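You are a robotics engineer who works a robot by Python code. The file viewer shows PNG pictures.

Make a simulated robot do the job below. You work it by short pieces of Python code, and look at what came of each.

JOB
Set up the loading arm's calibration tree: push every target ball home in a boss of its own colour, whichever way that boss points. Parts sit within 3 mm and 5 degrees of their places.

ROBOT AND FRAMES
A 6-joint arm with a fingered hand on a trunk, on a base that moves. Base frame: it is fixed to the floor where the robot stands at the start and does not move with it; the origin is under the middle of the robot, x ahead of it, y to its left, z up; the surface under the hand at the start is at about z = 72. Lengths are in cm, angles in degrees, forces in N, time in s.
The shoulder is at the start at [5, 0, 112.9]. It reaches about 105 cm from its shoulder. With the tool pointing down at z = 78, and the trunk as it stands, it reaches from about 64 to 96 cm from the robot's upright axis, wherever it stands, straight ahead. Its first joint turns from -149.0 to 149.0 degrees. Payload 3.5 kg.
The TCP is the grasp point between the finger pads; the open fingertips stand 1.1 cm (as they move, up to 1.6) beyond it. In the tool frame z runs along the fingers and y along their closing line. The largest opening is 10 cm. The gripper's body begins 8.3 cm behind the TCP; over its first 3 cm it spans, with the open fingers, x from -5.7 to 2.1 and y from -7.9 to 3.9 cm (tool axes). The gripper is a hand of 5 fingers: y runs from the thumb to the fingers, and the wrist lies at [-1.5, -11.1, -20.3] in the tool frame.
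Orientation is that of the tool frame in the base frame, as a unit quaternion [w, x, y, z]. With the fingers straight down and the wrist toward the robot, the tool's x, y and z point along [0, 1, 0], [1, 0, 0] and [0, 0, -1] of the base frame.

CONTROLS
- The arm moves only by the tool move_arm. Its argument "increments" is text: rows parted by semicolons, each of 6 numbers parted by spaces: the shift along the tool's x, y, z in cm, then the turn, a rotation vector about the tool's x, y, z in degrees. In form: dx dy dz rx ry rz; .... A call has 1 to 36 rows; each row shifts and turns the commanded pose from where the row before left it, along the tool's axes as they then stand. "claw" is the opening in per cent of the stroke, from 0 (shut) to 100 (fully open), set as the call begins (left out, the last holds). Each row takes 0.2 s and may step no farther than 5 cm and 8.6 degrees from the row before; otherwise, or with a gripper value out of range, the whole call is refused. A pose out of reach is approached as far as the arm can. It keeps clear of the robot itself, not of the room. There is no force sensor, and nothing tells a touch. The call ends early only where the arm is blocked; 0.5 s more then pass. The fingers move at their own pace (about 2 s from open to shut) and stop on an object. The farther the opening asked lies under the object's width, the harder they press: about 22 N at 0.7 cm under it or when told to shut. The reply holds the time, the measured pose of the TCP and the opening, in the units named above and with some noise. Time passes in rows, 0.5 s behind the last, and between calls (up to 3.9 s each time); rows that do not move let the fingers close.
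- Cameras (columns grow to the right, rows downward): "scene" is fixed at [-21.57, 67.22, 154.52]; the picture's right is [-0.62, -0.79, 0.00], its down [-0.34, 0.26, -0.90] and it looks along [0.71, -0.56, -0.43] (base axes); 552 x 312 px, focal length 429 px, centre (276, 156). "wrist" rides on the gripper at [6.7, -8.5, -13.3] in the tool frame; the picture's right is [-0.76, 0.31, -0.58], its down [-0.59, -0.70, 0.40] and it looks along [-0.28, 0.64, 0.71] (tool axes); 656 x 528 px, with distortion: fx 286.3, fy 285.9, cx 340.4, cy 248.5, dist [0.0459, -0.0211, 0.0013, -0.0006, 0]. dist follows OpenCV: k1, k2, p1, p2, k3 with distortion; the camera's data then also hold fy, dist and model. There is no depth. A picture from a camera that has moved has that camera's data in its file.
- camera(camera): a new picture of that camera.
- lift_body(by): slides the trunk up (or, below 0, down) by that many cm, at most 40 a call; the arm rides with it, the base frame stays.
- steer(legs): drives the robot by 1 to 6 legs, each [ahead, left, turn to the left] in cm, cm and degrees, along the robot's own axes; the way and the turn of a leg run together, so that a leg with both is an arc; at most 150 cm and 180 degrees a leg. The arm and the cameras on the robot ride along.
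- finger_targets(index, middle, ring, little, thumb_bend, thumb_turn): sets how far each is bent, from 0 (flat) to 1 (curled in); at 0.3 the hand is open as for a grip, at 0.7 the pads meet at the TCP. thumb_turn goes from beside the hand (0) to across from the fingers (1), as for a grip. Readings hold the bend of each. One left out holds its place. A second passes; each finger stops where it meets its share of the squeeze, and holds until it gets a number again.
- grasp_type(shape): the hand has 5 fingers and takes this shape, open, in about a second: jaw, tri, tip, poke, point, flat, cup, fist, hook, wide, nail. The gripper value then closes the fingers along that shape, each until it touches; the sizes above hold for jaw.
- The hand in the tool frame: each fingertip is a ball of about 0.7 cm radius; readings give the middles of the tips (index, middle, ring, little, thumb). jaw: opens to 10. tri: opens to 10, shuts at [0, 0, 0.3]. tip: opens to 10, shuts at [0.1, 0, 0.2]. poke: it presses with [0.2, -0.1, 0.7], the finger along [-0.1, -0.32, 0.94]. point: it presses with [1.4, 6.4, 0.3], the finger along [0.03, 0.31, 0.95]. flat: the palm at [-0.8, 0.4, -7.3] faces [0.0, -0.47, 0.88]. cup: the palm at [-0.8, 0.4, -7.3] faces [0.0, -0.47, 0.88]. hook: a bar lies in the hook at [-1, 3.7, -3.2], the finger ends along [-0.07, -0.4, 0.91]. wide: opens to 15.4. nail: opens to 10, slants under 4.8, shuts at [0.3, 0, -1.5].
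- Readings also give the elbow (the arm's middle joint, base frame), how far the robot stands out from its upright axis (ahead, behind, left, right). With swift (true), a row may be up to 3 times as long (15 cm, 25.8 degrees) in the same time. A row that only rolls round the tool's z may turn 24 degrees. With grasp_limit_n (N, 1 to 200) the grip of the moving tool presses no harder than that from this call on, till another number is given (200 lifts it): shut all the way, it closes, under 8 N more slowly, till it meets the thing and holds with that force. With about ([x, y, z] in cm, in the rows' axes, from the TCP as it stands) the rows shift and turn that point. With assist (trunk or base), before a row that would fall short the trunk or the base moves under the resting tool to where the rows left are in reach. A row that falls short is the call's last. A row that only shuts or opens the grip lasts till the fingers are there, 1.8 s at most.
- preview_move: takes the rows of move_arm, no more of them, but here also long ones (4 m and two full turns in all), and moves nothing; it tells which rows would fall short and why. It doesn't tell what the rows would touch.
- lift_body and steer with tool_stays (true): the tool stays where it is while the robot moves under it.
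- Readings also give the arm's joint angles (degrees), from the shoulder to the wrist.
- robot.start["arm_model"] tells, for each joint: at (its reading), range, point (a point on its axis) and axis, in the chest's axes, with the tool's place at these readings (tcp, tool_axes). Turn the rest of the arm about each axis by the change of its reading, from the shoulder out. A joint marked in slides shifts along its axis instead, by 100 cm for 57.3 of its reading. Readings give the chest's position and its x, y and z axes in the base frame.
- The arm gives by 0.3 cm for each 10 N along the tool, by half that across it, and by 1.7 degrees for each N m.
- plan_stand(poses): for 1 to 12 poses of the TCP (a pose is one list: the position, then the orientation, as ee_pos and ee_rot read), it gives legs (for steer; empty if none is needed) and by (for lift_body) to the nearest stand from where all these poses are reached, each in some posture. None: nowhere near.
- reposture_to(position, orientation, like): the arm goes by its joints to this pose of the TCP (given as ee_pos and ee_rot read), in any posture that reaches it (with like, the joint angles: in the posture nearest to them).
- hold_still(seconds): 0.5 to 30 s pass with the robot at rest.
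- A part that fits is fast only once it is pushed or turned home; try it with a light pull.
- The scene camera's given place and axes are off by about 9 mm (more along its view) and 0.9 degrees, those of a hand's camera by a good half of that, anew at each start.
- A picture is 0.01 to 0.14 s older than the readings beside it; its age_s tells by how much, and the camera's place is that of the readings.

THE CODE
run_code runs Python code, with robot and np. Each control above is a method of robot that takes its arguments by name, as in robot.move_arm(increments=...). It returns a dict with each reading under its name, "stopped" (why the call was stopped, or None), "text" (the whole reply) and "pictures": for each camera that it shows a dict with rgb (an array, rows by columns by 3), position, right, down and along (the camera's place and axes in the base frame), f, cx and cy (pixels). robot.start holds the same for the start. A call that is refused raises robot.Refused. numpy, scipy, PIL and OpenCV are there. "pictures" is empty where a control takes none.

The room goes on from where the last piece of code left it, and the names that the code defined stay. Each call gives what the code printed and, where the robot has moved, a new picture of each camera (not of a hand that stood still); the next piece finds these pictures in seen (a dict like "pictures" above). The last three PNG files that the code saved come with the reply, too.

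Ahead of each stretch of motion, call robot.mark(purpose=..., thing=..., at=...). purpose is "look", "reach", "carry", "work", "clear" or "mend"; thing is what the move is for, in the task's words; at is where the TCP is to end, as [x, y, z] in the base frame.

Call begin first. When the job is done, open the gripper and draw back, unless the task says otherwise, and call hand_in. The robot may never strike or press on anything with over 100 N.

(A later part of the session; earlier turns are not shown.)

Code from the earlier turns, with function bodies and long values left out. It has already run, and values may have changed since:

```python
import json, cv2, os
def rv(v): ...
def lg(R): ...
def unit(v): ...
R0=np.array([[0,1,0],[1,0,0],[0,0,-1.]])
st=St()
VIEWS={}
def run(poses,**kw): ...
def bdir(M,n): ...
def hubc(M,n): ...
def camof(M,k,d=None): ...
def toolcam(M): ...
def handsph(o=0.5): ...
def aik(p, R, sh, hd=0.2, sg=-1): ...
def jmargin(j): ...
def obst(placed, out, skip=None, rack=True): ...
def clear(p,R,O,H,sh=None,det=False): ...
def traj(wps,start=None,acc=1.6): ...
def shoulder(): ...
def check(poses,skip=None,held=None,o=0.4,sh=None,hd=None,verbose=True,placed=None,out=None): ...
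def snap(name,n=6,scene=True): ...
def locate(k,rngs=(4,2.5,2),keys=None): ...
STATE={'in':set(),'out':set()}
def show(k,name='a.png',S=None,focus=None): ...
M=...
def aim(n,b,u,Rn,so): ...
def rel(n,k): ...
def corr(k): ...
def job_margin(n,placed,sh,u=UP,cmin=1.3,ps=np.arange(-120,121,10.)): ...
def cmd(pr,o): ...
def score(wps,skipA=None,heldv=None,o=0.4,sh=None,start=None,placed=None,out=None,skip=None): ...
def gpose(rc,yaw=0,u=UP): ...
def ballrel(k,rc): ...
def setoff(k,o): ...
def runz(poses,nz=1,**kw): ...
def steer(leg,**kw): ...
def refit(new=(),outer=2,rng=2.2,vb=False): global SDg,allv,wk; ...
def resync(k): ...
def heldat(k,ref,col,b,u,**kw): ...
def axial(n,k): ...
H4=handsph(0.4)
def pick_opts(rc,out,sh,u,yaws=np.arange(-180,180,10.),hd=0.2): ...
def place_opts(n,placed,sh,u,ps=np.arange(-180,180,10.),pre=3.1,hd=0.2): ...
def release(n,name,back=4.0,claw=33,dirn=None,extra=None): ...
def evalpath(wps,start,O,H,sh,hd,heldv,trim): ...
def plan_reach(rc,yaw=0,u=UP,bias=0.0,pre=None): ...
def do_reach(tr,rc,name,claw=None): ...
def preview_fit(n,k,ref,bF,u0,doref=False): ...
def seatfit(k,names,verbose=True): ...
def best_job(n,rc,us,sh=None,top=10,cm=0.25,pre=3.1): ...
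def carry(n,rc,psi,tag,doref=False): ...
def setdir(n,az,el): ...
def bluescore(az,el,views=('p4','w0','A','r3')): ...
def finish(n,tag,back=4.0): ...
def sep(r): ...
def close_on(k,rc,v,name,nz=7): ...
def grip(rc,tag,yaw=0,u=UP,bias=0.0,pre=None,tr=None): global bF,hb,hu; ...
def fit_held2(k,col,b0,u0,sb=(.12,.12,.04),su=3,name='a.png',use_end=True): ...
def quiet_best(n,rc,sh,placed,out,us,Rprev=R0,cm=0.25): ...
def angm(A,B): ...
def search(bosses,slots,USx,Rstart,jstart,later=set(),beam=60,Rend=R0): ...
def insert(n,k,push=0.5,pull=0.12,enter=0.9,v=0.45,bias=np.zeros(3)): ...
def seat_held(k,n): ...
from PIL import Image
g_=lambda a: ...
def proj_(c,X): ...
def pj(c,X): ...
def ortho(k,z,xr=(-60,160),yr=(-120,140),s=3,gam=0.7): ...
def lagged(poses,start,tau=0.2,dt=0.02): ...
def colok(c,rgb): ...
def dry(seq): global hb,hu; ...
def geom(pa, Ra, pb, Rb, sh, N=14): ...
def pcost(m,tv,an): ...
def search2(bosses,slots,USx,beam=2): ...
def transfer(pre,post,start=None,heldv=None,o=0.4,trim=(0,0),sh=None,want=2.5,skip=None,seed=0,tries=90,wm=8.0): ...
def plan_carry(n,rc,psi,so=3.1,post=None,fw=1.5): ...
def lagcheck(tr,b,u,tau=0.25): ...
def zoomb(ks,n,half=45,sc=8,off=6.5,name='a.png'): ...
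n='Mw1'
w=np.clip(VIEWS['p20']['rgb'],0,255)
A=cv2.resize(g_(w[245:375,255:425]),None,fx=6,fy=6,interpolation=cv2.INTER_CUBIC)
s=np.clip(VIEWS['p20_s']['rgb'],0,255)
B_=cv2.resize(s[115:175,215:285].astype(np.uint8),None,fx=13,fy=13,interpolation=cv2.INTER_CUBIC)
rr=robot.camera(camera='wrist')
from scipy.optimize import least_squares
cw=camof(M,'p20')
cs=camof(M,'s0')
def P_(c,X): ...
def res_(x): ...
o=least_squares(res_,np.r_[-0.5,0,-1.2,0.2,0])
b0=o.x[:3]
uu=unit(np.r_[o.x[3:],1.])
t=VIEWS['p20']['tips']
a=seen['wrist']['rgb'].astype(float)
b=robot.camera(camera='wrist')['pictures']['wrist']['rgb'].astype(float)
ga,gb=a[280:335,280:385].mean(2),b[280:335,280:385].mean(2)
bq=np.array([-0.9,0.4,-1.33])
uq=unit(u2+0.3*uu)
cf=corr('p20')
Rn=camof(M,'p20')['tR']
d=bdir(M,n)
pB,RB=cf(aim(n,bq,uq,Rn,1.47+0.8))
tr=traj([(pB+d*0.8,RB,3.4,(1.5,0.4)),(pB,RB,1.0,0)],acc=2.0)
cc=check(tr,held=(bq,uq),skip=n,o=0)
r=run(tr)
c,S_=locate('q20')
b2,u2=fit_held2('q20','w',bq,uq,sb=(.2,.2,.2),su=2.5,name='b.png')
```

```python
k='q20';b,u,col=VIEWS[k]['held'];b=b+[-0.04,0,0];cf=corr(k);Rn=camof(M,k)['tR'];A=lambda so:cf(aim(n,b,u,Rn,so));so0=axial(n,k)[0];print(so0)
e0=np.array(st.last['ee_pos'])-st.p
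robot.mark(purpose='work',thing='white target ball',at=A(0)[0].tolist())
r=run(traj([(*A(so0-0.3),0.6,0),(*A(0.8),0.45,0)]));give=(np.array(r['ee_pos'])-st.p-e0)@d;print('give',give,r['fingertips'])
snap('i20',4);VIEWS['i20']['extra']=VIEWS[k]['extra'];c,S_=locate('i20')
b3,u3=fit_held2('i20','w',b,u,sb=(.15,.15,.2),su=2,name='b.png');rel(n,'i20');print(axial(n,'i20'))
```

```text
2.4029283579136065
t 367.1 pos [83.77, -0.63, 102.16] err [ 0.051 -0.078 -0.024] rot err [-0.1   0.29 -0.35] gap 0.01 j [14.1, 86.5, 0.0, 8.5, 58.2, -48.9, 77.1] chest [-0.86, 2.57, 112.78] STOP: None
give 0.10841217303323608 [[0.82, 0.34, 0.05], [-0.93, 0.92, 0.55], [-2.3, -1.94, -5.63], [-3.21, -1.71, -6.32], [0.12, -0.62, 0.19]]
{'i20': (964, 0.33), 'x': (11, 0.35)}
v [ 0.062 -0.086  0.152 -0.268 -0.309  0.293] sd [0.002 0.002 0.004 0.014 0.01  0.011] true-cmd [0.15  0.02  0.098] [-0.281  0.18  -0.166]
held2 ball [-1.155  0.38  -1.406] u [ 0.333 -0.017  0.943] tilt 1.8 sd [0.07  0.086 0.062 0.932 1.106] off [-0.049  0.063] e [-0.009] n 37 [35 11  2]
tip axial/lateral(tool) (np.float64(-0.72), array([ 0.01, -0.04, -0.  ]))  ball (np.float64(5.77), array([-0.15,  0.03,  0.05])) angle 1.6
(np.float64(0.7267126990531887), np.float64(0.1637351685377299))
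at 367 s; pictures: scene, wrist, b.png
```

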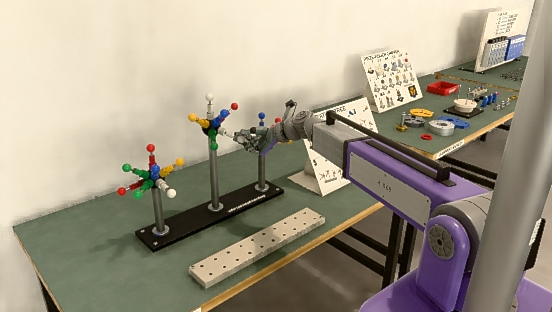

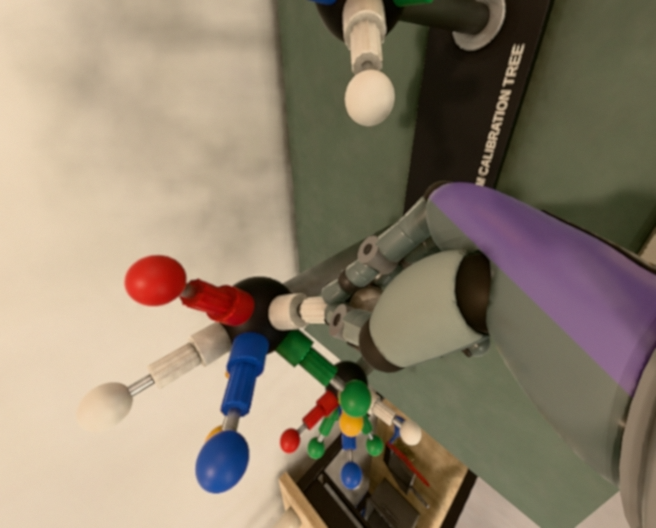

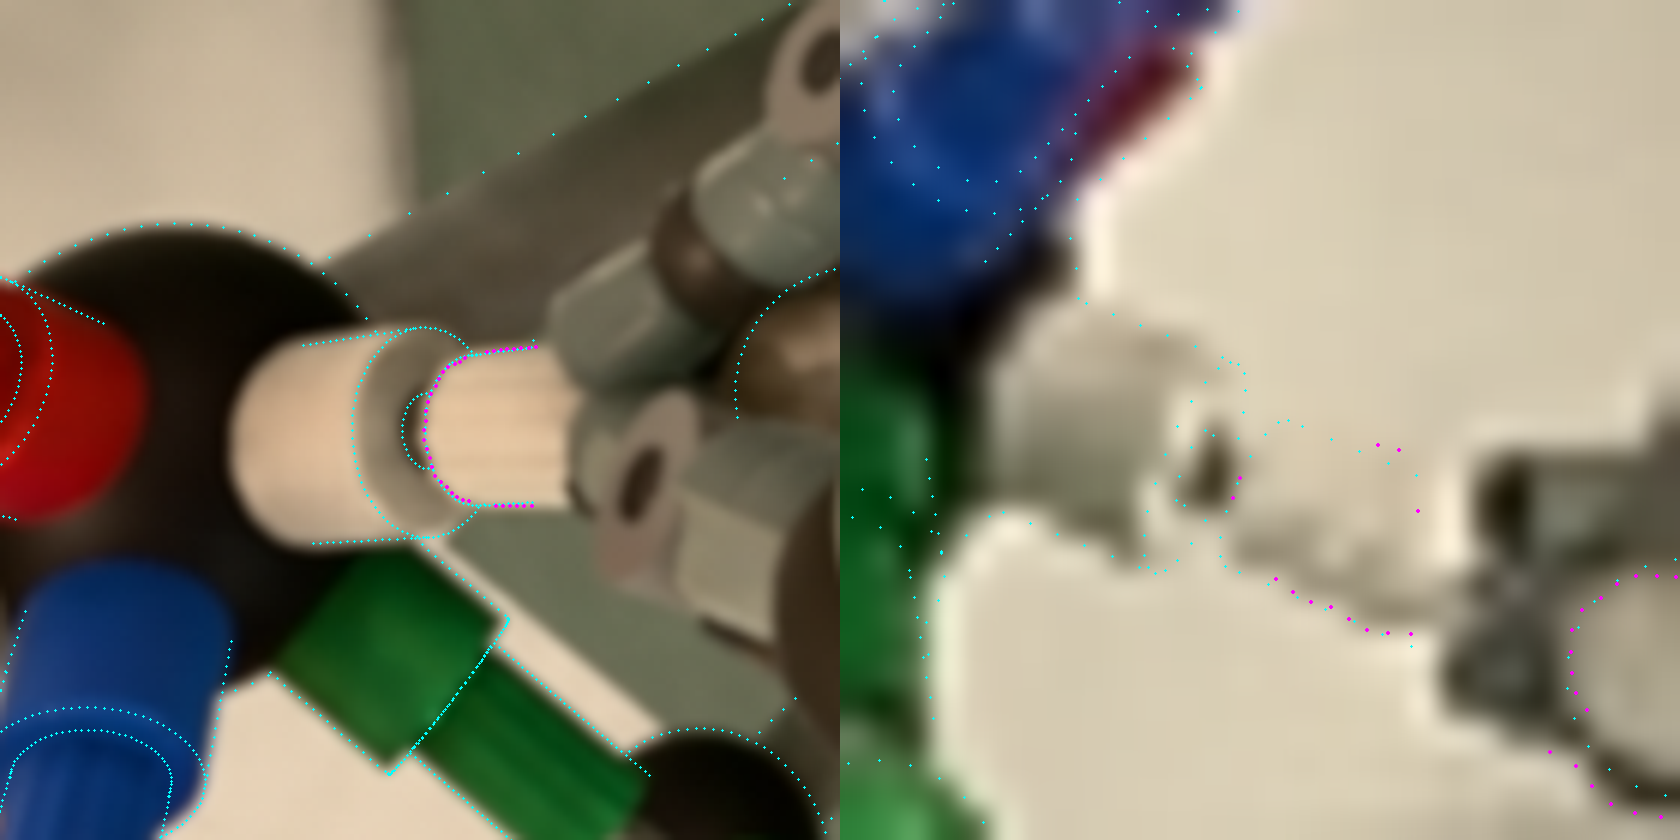

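```python
k='i20';cf=corr(k);Rn=camof(M,k)['tR'];bm=(b+b3)/2;um=unit(u+u3);A=lambda so:cf(aim(n,bm,um,Rn,so))
print(np.round(A(0.75)[0]-st.p,2),lg(st.R.T@A(0.75)[1]))
r=run([A(0.35),A(0.0),A(-0.33),A(-0.58),A(-0.58),A(-0.58),A(-0.15),A(0.15)]);print((np.array(r['ee_pos'])-st.p)@d,r['fingertips'])
snap('h20',6);VIEWS['h20']['extra']=VIEWS[k]['extra'];c,S_=locate('h20')
b4,u4=fit_held2('h20','w',bm,um,sb=(.15,.15,.25),su=1,name='b.png');rel(n,'h20');print(axial(n,'h20'))
pS=VIEWS['h20_s'];old=pS['state'];pS['state']={'in':set(old['in'])|{n},'out':old['out']};seatfit('h20_s',[n]);pS['state']=old
```

```text
[ 0.03 -0.07  0.03] [-0.182 -0.696  0.055]
t 369.0 pos [84.49, -0.39, 102.37] err [ 0.258 -0.093  0.003] rot err [ 0.02  0.05 -0.27] gap 0.01 j [13.9, 86.8, 0.0, 8.9, 57.7, -49.4, 77.3] chest [-0.72, 2.42, 112.84] STOP: None
-0.15649185363354165 [[0.98, 0.06, 0.01], [-0.99, 0.97, 0.49], [-2.3, -1.94, -5.63], [-3.21, -1.71, -6.32], [-0.03, -0.42, 0.1]]
{'h20': (971, 0.31), 'x': (11, 0.35)}
v [ 0.069 -0.087  0.114 -0.268 -0.085  0.165] sd [0.002 0.002 0.004 0.014 0.01  0.011] true-cmd [ 0.337 -0.025  0.123] [-0.24   0.072 -0.096]
held2 ball [-1.309  0.341 -1.393] u [ 0.328 -0.013  0.944] tilt 0.5 sd [0.057 0.065 0.063 0.718 0.807] off [-0.072  0.026] e [-0.026] n 34 [32 16  4]
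tip axial/lateral(tool) (np.float64(-1.41), array([-0.03,  0.02,  0.01]))  ball (np.float64(5.09), array([-0.08,  0.06,  0.03])) angle 0.6
(np.float64(0.04646042410372697), np.float64(0.10163526704093795))
at 369 s; pictures: scene, wrist, b.png
```

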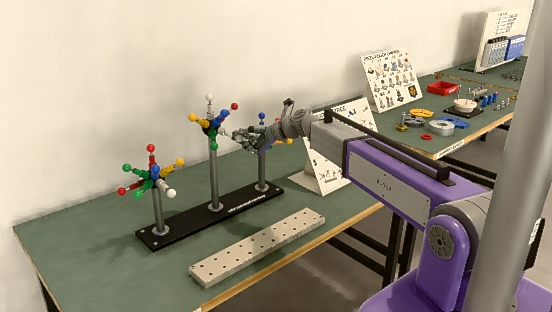

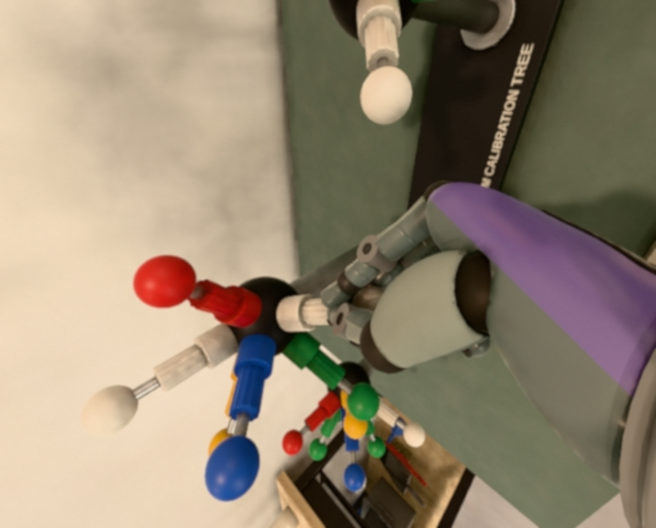

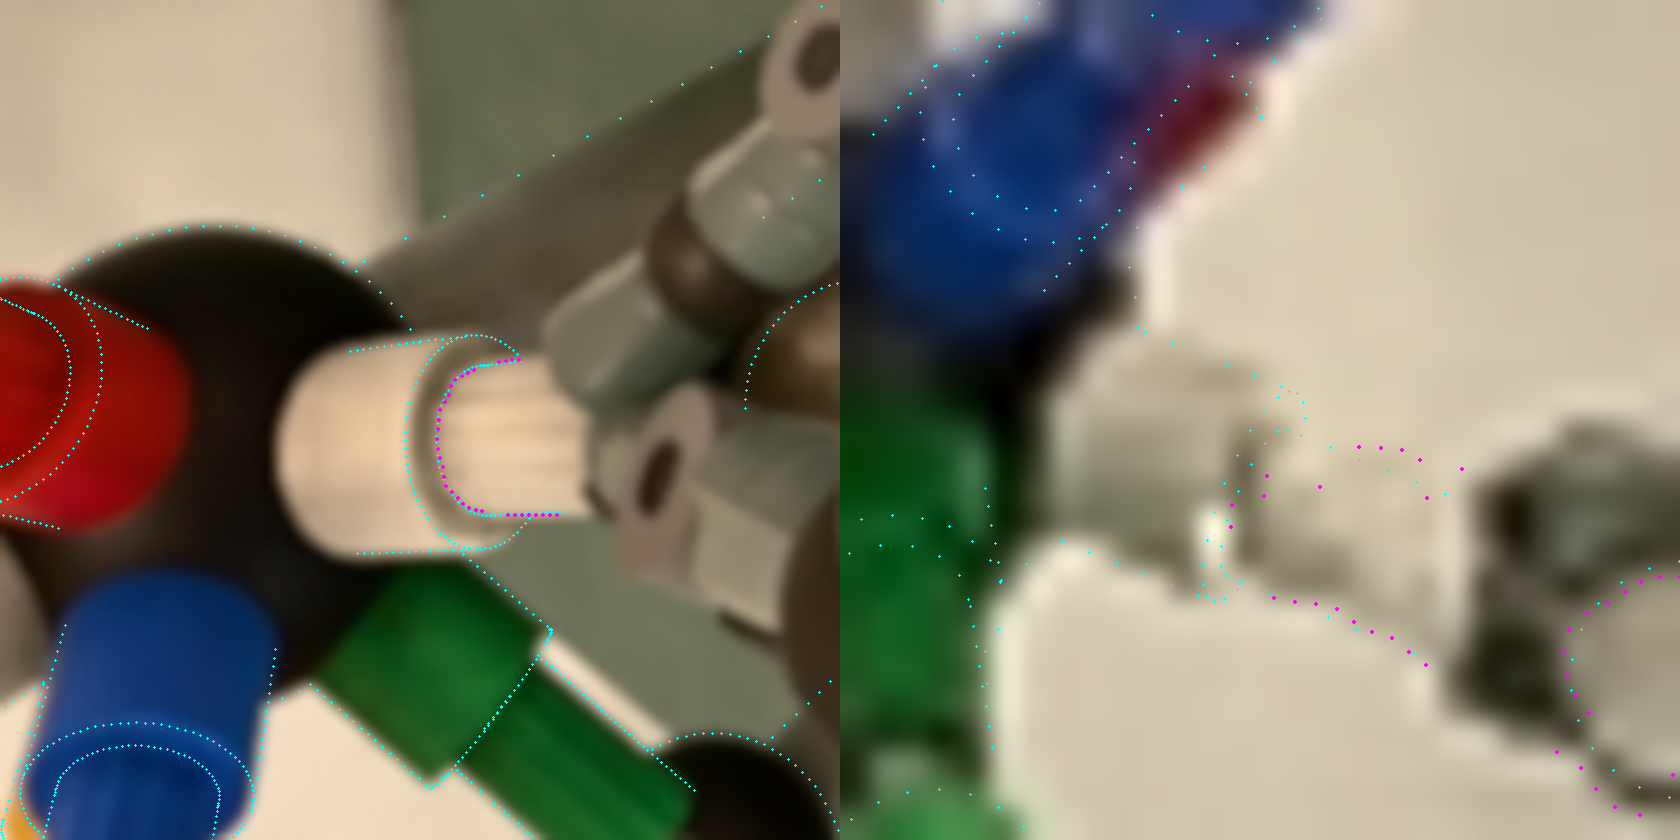

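```python
STATE['in'].add(n)
y_=st.R[:,1]
tr=traj([(st.p+d*0.5+y_*0.35,st.R,0.8,0.3),(st.p+d*5.8+y_*0.35,st.R,1.8,0)])
O=obst(STATE['in'],STATE['out'],None);P=np.array([q[0] for q in tr]);Rr_=np.array([q[1] for q in tr]);print(clear(P,Rr_,O,handsph(0.6),shoulder()).round(2))
robot.mark(purpose='clear',thing='white target ball',at=tr[-1][0].tolist())
r=runz(tr,nz=3,claw=38);print(r['fingertips']);snap('r20');c,S_=locate('r20');seatfit('r20',[n,'Rw','Mw0','Mg','Mb','Mr']);seatfit('r20_s',[n]);show('r20',S=S_,focus=hubc(M,n)+bdir(M,n)*7)
```

```text
[0.64 0.56 1.06 2.03 2.71]
t 372.6 pos [79.81, -3.45, 100.67] err [0.073 0.084 0.059] rot err [ 0.01  0.31 -0.18] gap 3.85 j [17.9, 85.0, 0.0, 7.0, 60.2, -51.9, 72.9] chest [-0.92, 2.57, 112.98] STOP: None
[[0.89, 2.61, 0.39], [-0.94, 2.57, 0.41], [-2.41, -1.71, -4.09], [-3.31, -1.59, -4.89], [-0.05, -2.73, 0.26]]
{'r20': (1258, 0.36), 'x': (11, 0.35)}
v [ 0.142 -0.079 -0.032 -0.232 -0.259  0.141] sd [0.002 0.003 0.003 0.014 0.011 0.011] true-cmd [ 0.111 -0.005  0.194] [-0.147  0.091 -0.159]
seat Mw1 axial 0.00 lateral 0.04 sd 0.06 n 82
seat Rw axial 0.05 lateral 0.06 sd 0.05 n 90
seat Mw0 axial 0.03 lateral 0.01 sd 0.02 n 40
seat Mg axial -0.01 lateral 0.01 sd 0.02 n 63
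seat Mb axial 0.01 lateral 0.03 sd 0.02 n 86
seat Mr axial 0.03 lateral 0.02 sd 0.04 n 90
seat Mw1 axial -0.06 lateral 0.00 sd 0.14 n 20
at 373 s; pictures: scene, wrist, a.png
```

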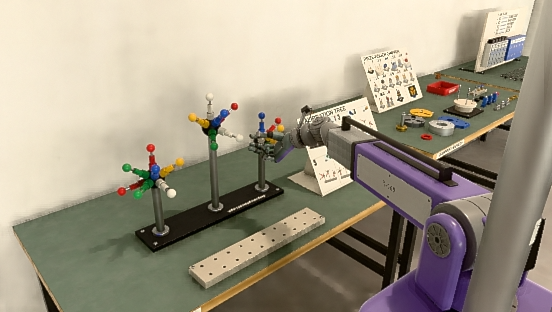

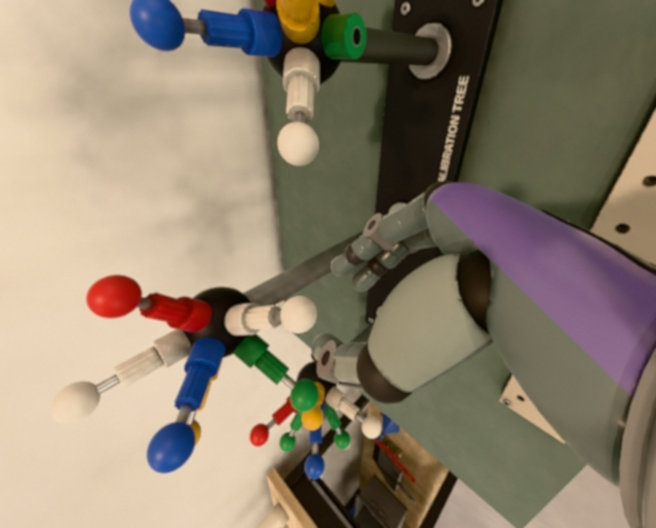

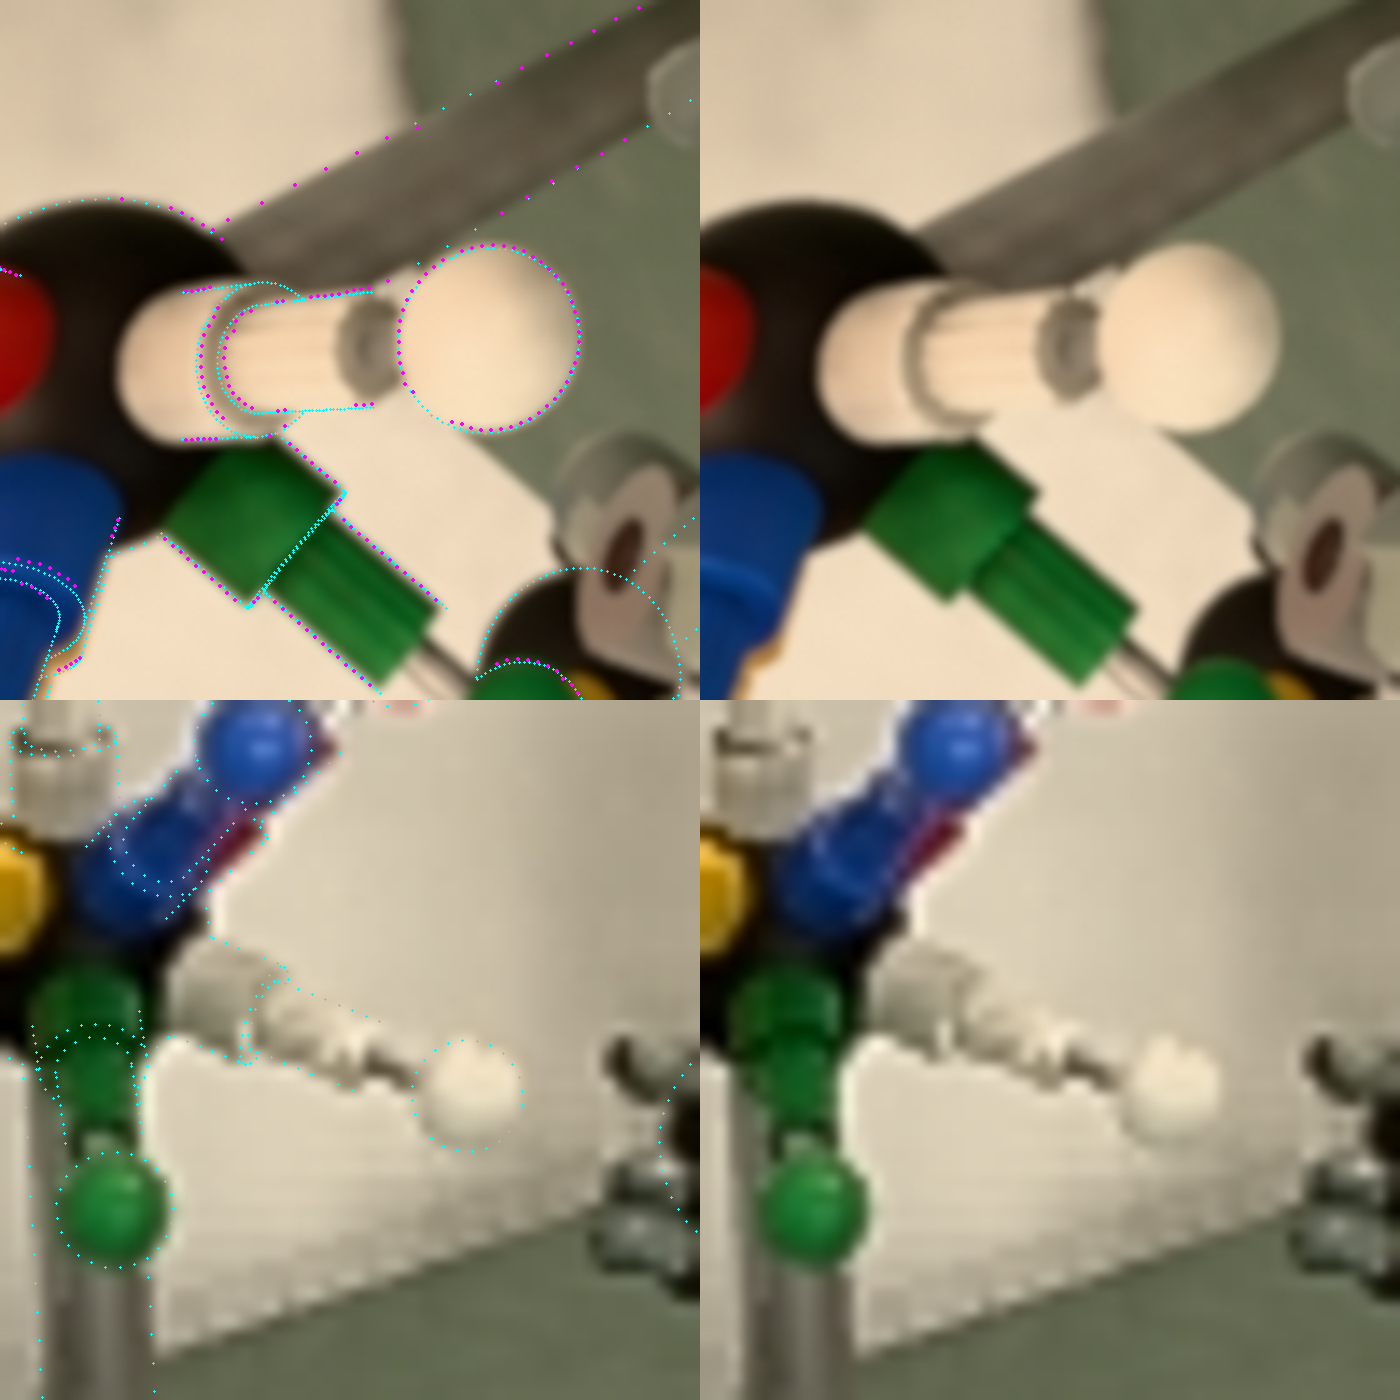

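```python
keys=[k for k in VIEWS if not k.endswith('_s') and 'ee' in VIEWS[k]];print(keys)
after=keys[keys.index('lost'):]
def floormask(k,X):
    c=camof(M,k);C=c['position'];t=(72.4-C[2])/(X[...,2]-C[2]);Q=C+t[...,None]*(X-C)
    q=Q[...,:2]-np.array([53,30]);a=np.radians(4.3);xx=q[...,0]*np.cos(a)+q[...,1]*np.sin(a);yy=-q[...,0]*np.sin(a)+q[...,1]*np.cos(a)
    return ~((t>0)&(t<1)&(xx>-0.5)&(xx<70)&(yy<32)&(yy>-101))
HM=np.zeros((528,656),np.uint8);cv2.fillPoly(HM,[np.array([(656,255),(450,175),(420,190),(325,262),(308,345),(322,378),(390,405),(490,362),(590,470),(620,528),(656,528)],np.int32)],1)
def mosaic(ks,xr=(-80,140),yr=(-130,160),s=4):
    xs=np.arange(xr[1],xr[0],-1/s);ys=np.arange(yr[1],yr[0],-1/s);X=np.stack(np.broadcast_arrays(xs[:,None],ys[None],1.0),-1)
    out=np.zeros(X.shape,np.float32);best=np.full(X.shape[:2],1e9)
    for k in ks:
        c=camof(M,k);u,v=pj(c,X);H_,W_=VIEWS[k]['rgb'].shape[:2];ok=(u>1)&(v>1)&(u<W_-2)&(v<H_-2)&floormask(k,X)
        if 'ee' in VIEWS[k]: ok&=cv2.remap(HM,u.astype(np.float32),v.astype(np.float32),cv2.INTER_NEAREST)==0
        im=cv2.remap(VIEWS[k]['rgb'].astype(np.float32),u.astype(np.float32),v.astype(np.float32),cv2.INTER_LINEAR)
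        dd=np.linalg.norm(X-c['position'],axis=-1)/c['f'];ok&=dd<best;out[ok]=im[ok];best[ok]=dd[ok]
    im=(255*(np.clip(out,0,255)/255)**0.8).astype(np.uint8).copy()
    for x in range(-200,300,20):
        for y in range(-200,200,20):
            if xr[0]<x<xr[1] and yr[0]<y<yr[1]:
                P=(int((yr[1]-y)*s),int((xr[1]-x)*s));cv2.circle(im,P,1,(255,0,255),-1)
                if x%40==0 and y%40==0: cv2.putText(im,'%d,%d'%(x,y),P,0,0.4,(255,0,255),1)
    return im
Image.fromarray(mosaic(after+['r20_s'])).save('a.png')
Image.fromarray(mosaic([k for k in keys[:keys.index('lost')] if k[0] in 'gc' or k[0]=='w'])).save('b.png')
```

```text
['w0', 'A', 'B', 'C', 'D', 'E', 'F', 'G', 'H', 'I', 'J', 'K', 'g2', 'c2', 'm2', 'g2b', 'c2b', 'p2', 'ip2', 'hp2', 'r2', 'g3', 'c3', 'm3', 'p3', 'ip3', 'hp3', 'r3', 'g4', 'c4', 'p4', 'ip4', 'hp4', 'r4', 'g5', 'c5', 'p5', 'ip5', 'hp5', 'r5', 'g6', 'c6', 'p6', 'ip6', 'hp6', 'r6', 'g7', 'c7', 'p7', 'ip7', 'hp7', 'r7', 'g8', 'c8', 'm8', 'p8', 'ip8', 'hp8', 'r8', 'm9', 'g9', 'c9', 'm9b', 'p9', 'ip9', 'hp9', 'r9', 'g10', 'c10', 'p10', 'ip10', 'hp10', 'r10', 'g11', 'c11', 'p11', 'ip11', 'hp11', 'r11', 'g12', 'c12', 'p12', 'ip12', 'hp12', 'r12', 'g13', 'c13', 'p13', 'ip13', 'hp13', 'r13', 'g14', 'c14', 'p14', 'ip14', 'q14', 's14', 'is14', 'hs14', 'r14', 'g15', 'c15', 'lost', 'L1', 'g16', 'c16', 'p16', 'ip16', 'hp16', 'r16', 'g17', 'c17', 'p17', 'ip17', 'hp17', 'r17', 'g18', 'c18', 'p18', 'ip18', 'hp18', 'r18', 'g19', 'c19', 'p19', 'ip19', 'hp19', 'r19', 'g20', 'c20', 'g20b', 'c20b', 'p20', 'q20', 'i20', 'h20', 'r20']
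at 373 s; pictures: a.png, b.png
```

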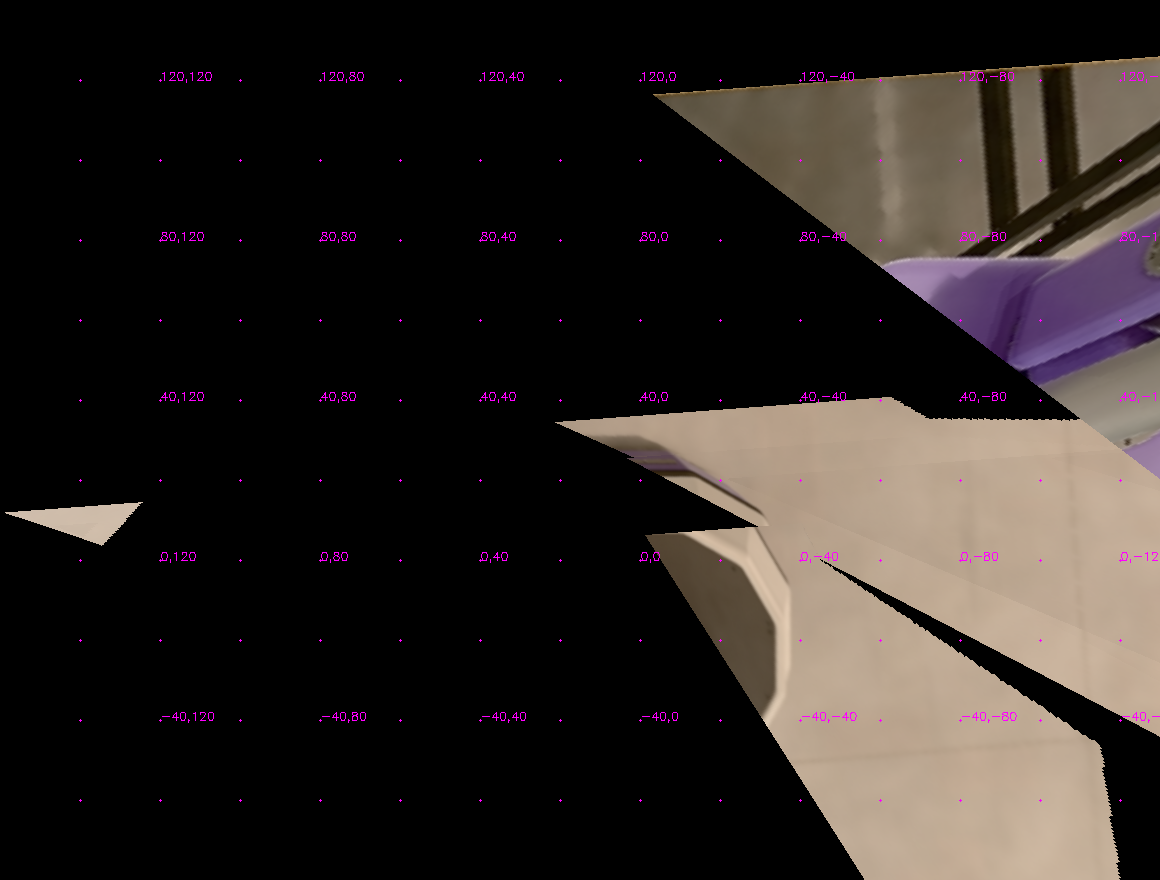

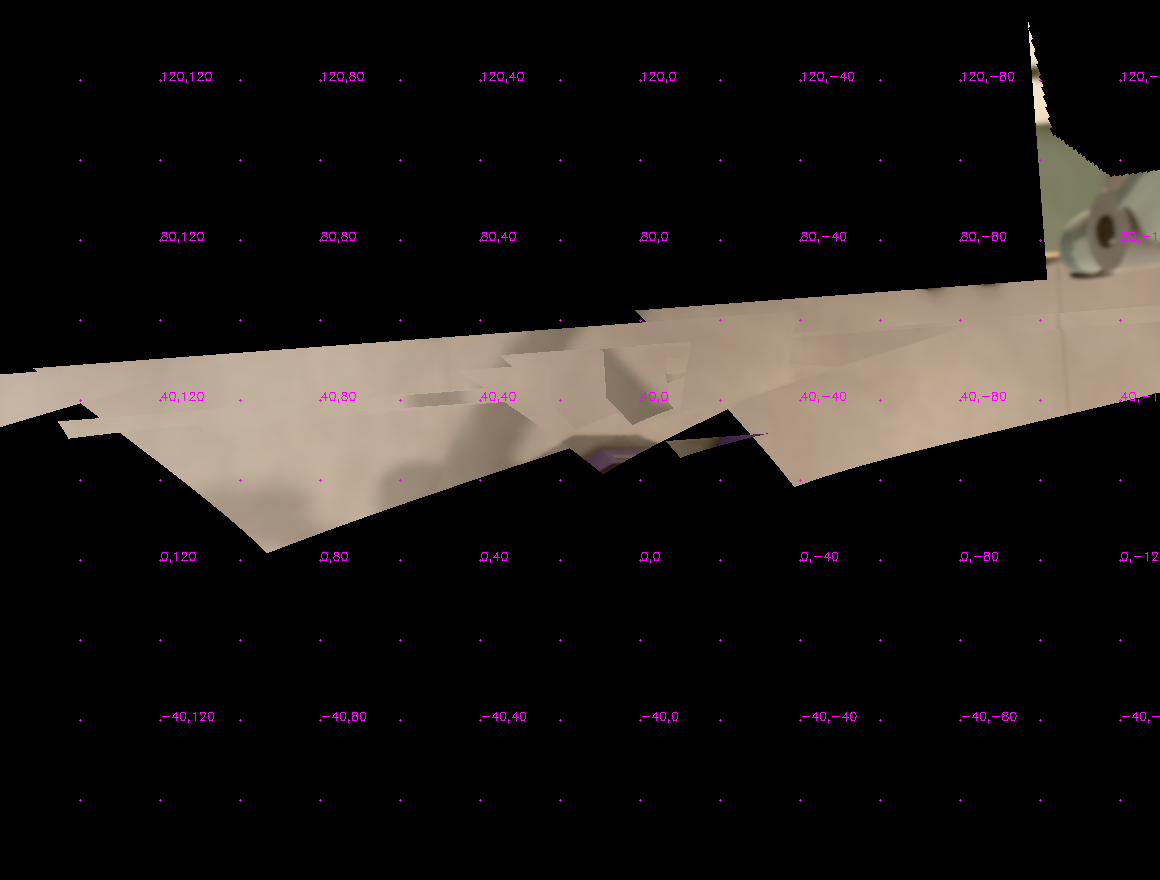

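```python
tc=toolcam(M);print({k:(np.round(v,2) if hasattr(v,'shape') else v) for k,v in tc.items()})
def camat(p,R):
    c=dict(tc);c['position']=p+R@tc['position']
    for a in('right','down','along'): c[a]=R@tc[a]
    return c
gx,gy=np.meshgrid(np.arange(25,121,4.),np.arange(-30,91,4.));GX=np.stack([gx,gy,gx*0+1],-1).reshape(-1,3);wt=np.exp(-((GX[:,0]-55)**2+(GX[:,1]-22)**2)/(2*35**2))
def cover(p,R):
    c=camat(p,R);u,v=pj(c,GX);ok=(u>4)&(v>4)&(u<651)&(v<523);ok[ok]&=HM[v[ok].astype(int),u[ok].astype(int)]==0
    C=c['position'];t=(55-C[0])/(GX[:,0]-C[0]+1e-6);z=C[2]+t*(1-C[2]);ok&=~((t>0)&(t<1)&(z>62))
    return (ok*wt).sum()/wt.sum()
sh=shoulder();res=[]
for x in (30,36,41):
  for y in (15,25,35,45):
    for z in (52,58,64):
      for yaw in range(-60,61,15):
        for pitch in (-15,0,15):
            R=rv([0,0,yaw])@rv([0,-pitch,0])@R0;p=np.array([x,y,z],float);j=aik(p[None],R[None],sh);m=jmargin(j)[0]
            if m>6: res.append((cover(p,R),x,y,z,yaw,pitch,m))
res=np.array(sorted(res,reverse=True));print(res[:14].round(2))
ims=[np.clip(VIEWS[k]['rgb'],0,255).astype(np.uint8) for k in ('g14','g13','r20','g20','w0','g12')]
Image.fromarray(np.vstack([np.hstack(ims[:3]),np.hstack(ims[3:])])).save('a.png')
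```

```text
{'f': np.float64(286.3), 'fy': np.float64(285.9), 'cx': 340.4, 'cy': 248.5, 'dist': array([ 0.05, -0.02,  0.  , -0.  ,  0.  ]), 'position': array([  7.06,  -8.56, -13.44]), 'right': array([-0.75,  0.3 , -0.58]), 'down': array([-0.59, -0.71,  0.39]), 'along': array([-0.29,  0.64,  0.71])}
[[  0.88  30.    45.    64.   -60.   -15.    24.69]
 [  0.85  30.    45.    64.   -45.   -15.    24.01]
 [  0.85  36.    45.    64.   -60.   -15.    25.92]
 [  0.84  30.    45.    58.   -60.   -15.    19.65]
 [  0.84  36.    45.    58.   -60.   -15.    21.03]
 [  0.83  30.    35.    64.   -60.   -15.     6.2 ]
 [  0.83  30.    45.    58.   -45.   -15.    18.9 ]
 [  0.83  30.    45.    64.   -60.     0.    24.33]
 [  0.82  30.    45.    64.   -45.     0.    23.14]
 [  0.82  36.    35.    64.   -60.   -15.    14.91]
 [  0.82  30.    45.    58.   -60.     0.    19.62]
 [  0.81  36.    35.    64.   -45.   -15.    11.06]
 [  0.81  30.    35.    58.   -45.   -15.    12.96]
 [  0.81  36.    45.    64.   -60.     0.    25.32]]
at 373 s; pictures: a.png
```

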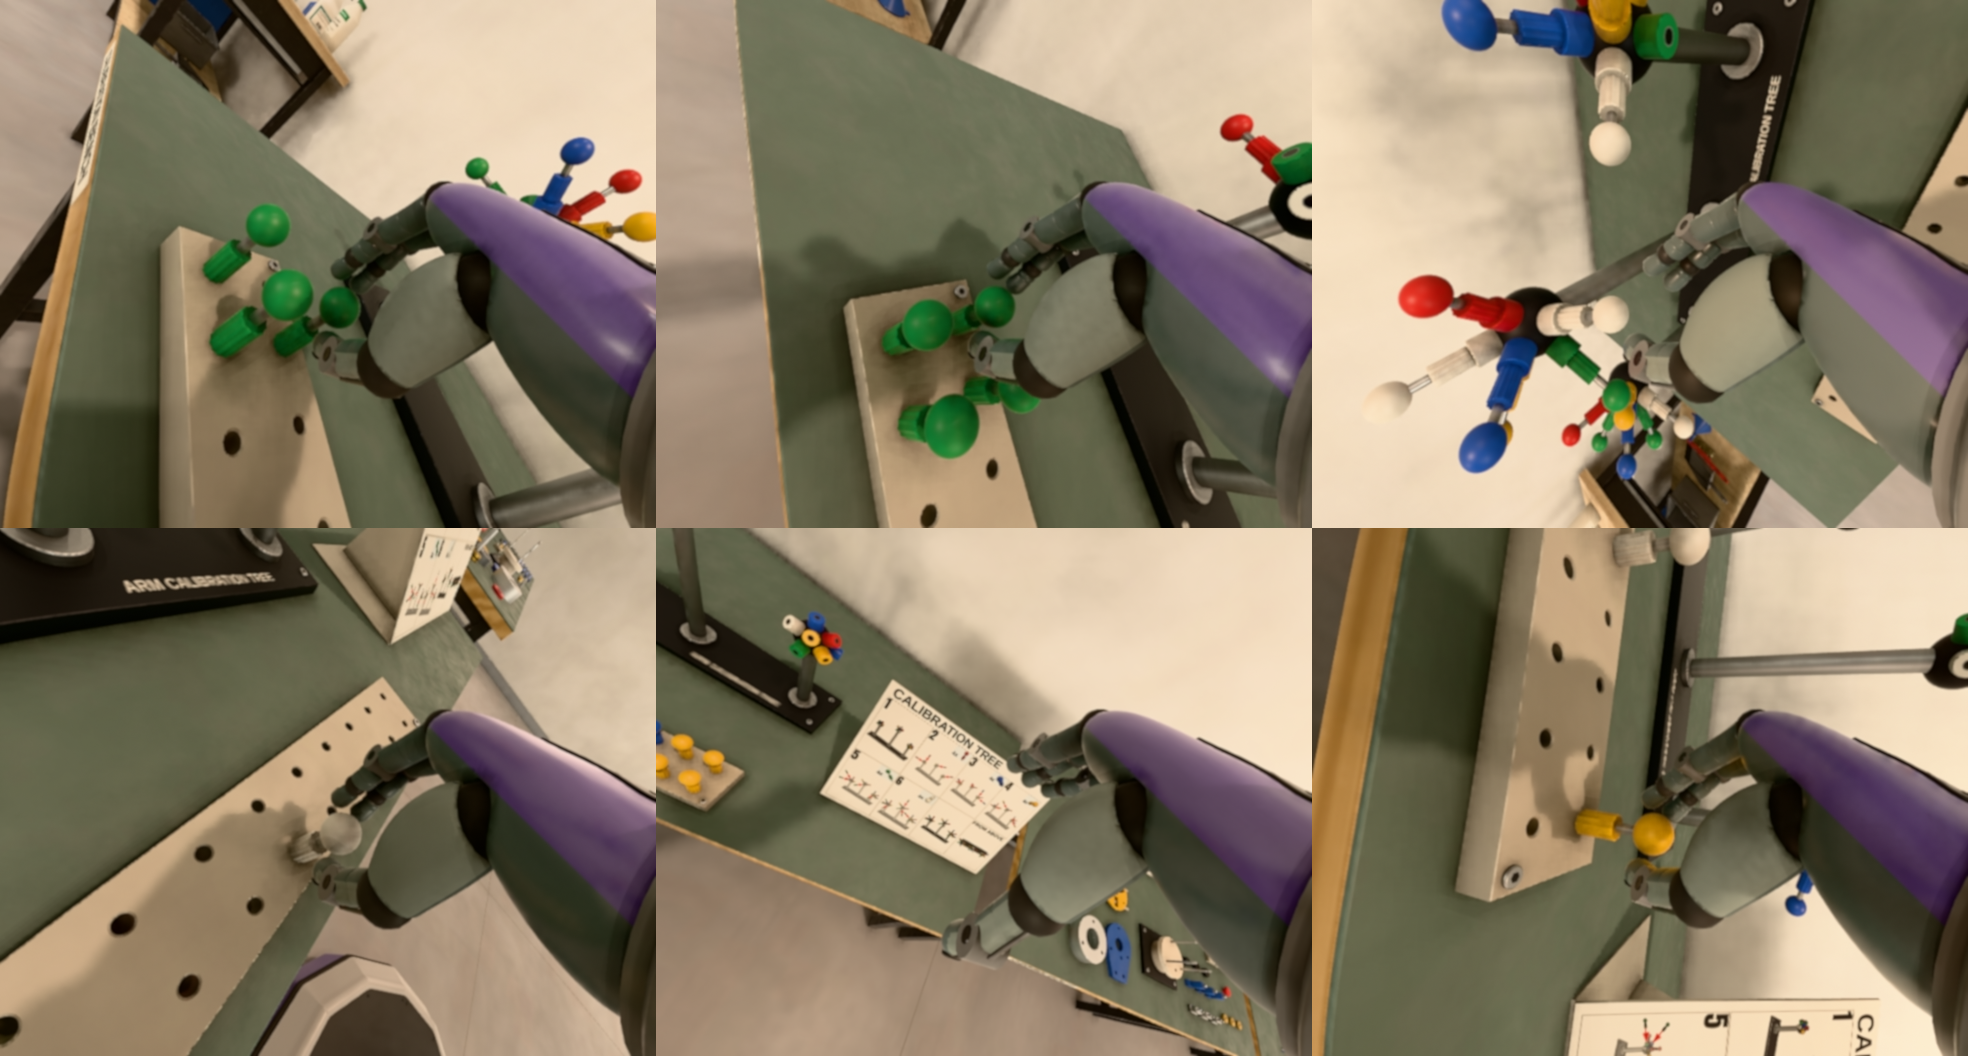

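```python
RL=rv([0,0,-52])@rv([0,8,0])@R0;pL=np.array([33,45,63.])
print(cover(pL,RL),np.linalg.norm(lg(st.R.T@RL)))
tr=transfer([],[(np.array([37,42,84.]),RL,4.4,(14,9)),(pL,RL,3.8,0)],trim=(3,0),want=4.0,tries=140,wm=10)
cc=check(tr);P=np.array([q[0] for q in tr]);Rr_=np.array([q[1] for q in tr])
O=obst(STATE['in'],STATE['out'],None)
print(np.c_[P,aik(P,Rr_,shoulder()),clear(P,Rr_,O,H4,shoulder(),True)].round(0))
import types
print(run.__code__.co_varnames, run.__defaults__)
```

```text
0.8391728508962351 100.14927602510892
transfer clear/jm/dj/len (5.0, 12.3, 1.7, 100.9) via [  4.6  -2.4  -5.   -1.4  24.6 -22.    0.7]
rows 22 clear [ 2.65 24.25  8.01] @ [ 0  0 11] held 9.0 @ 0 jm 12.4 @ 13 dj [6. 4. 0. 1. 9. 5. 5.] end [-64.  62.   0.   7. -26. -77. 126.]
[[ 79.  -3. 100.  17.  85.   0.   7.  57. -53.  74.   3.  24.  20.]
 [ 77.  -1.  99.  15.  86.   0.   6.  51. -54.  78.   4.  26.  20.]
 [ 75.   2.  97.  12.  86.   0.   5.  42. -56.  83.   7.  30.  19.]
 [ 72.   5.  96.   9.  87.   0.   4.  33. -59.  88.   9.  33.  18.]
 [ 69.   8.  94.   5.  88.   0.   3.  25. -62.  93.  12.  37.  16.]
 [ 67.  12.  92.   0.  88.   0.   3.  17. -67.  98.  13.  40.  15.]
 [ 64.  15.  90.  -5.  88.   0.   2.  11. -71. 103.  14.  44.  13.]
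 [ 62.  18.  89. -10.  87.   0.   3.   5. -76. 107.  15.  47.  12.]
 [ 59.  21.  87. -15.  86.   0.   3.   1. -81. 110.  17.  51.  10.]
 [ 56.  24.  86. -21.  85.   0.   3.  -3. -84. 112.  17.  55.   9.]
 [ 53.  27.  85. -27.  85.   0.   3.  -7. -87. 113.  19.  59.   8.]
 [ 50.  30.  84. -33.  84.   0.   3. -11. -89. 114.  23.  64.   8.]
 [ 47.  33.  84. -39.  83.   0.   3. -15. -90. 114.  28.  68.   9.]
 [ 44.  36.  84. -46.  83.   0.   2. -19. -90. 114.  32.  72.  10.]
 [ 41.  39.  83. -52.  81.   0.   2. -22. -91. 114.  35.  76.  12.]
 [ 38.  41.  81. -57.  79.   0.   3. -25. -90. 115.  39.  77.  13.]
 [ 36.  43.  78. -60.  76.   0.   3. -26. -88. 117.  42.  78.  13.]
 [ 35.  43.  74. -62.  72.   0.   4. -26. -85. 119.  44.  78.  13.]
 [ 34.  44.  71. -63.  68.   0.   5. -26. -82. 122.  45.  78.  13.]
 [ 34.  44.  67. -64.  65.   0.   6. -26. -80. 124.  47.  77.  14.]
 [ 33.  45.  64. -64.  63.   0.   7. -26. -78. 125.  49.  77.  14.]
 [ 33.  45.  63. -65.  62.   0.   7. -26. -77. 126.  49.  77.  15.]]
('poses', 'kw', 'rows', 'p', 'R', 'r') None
at 373 s; pictures: none, as the robot has not moved
```

```python
robot.mark(purpose='look',thing='dropped green target ball',at=pL.tolist())
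r=run(tr)
snap('F1',8)
w=np.clip(VIEWS['F1']['rgb'],0,255)
Image.fromarray(cv2.resize((255*(w/255)**0.8).astype(np.uint8),None,fx=2,fy=2,interpolation=cv2.INTER_CUBIC)).save('a.png')
f=w.astype(float);g=f[...,1]/(f[...,0]+4)
nl,lab,stt,cen=cv2.connectedComponentsWithStats((g>1.25).astype(np.uint8));print([(c.round(1).tolist(),int(a[4])) for c,a in zip(cen[1:],stt[1:])])
```

```text
t 377.7 pos [33.08, 44.99, 62.88] err [ 0.08 -0.01 -0.12] rot err [-0.28  0.12  0.11] gap 3.86 j [-64.5, 61.9, 0.0, 6.9, -26.5, -77.2, 126.4] chest [-0.82, 2.57, 112.8] STOP: None
[]
at 378 s; pictures: scene, wrist, a.png
```

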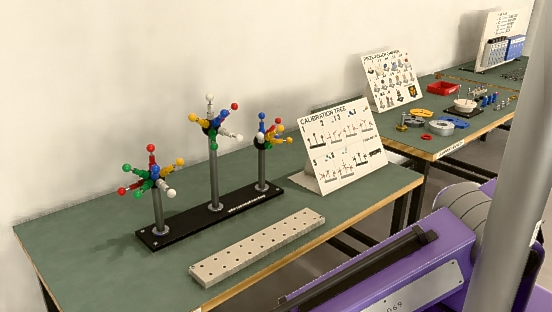

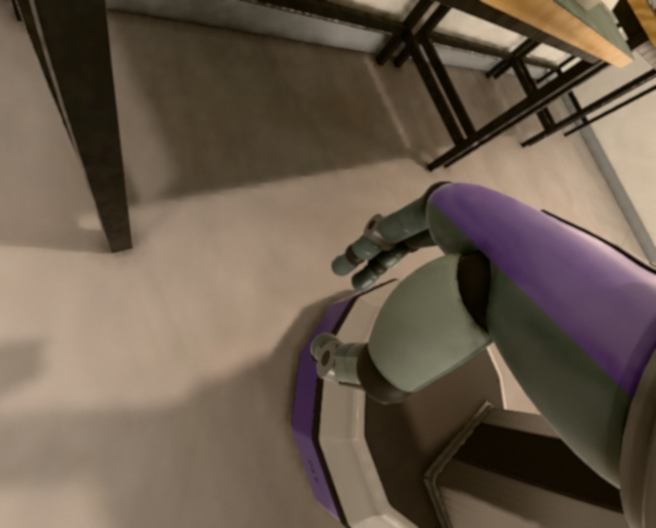

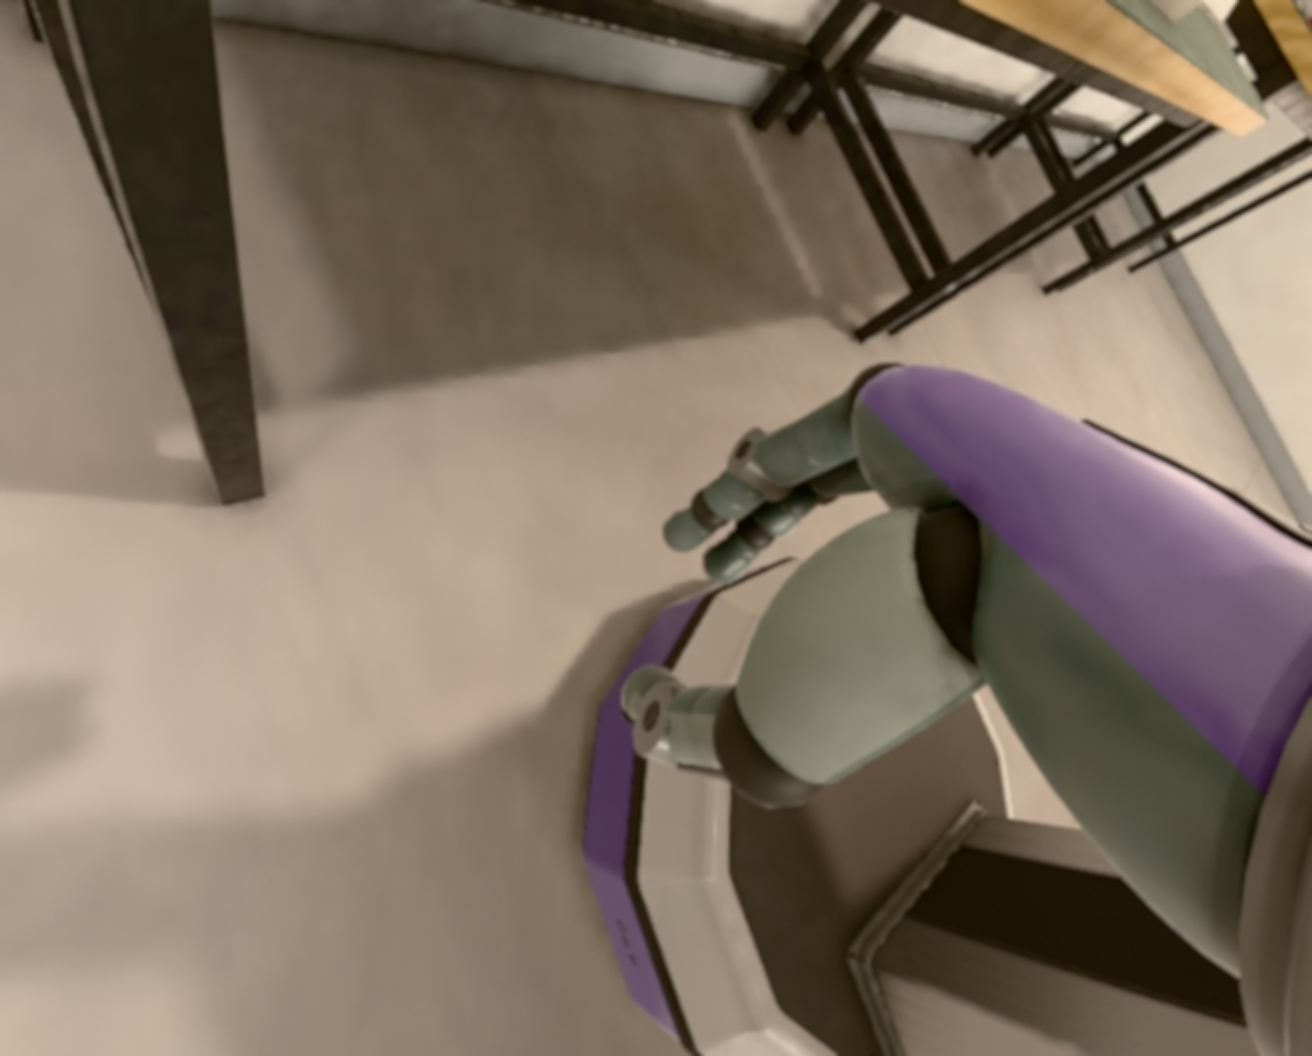

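```python
def floormask(k,X):
    c=camof(M,k);C=c['position'];t=(72.4-C[2])/(X[...,2]-C[2]);Q=C+t[...,None]*(X-C)
    q=Q[...,:2]-np.array([53,30]);a=np.radians(4.3);xx=q[...,0]*np.cos(a)+q[...,1]*np.sin(a);yy=-q[...,0]*np.sin(a)+q[...,1]*np.cos(a)
    return ~((t>0)&(t<1)&(xx>-0.5)&(xx<70)&(yy<32)&(yy>-106))
Image.fromarray(mosaic(after+['F1','F1_s'],xr=(-90,140),yr=(-170,170),s=4)).save('a.png')
s=np.clip(VIEWS['F1_s']['rgb'],0,255)
Image.fromarray(cv2.resize((255*(s/255)**0.8).astype(np.uint8),None,fx=3.4,fy=3.4,interpolation=cv2.INTER_CUBIC)).save('b.png')
s0=VIEWS['r14_s']['rgb']
def gmap(f): f=f.astype(float);return np.clip(((f[...,1]+8)/(f[...,0]+8)-0.85)*400,0,255).astype(np.uint8)
Image.fromarray(np.hstack([cv2.resize(gmap(w),None,fx=1.2,fy=1.2)[:624],cv2.resize(gmap(s),None,fx=2,fy=2)])).save('c.png')
```

```text
at 378 s; pictures: a.png, b.png, c.png
```

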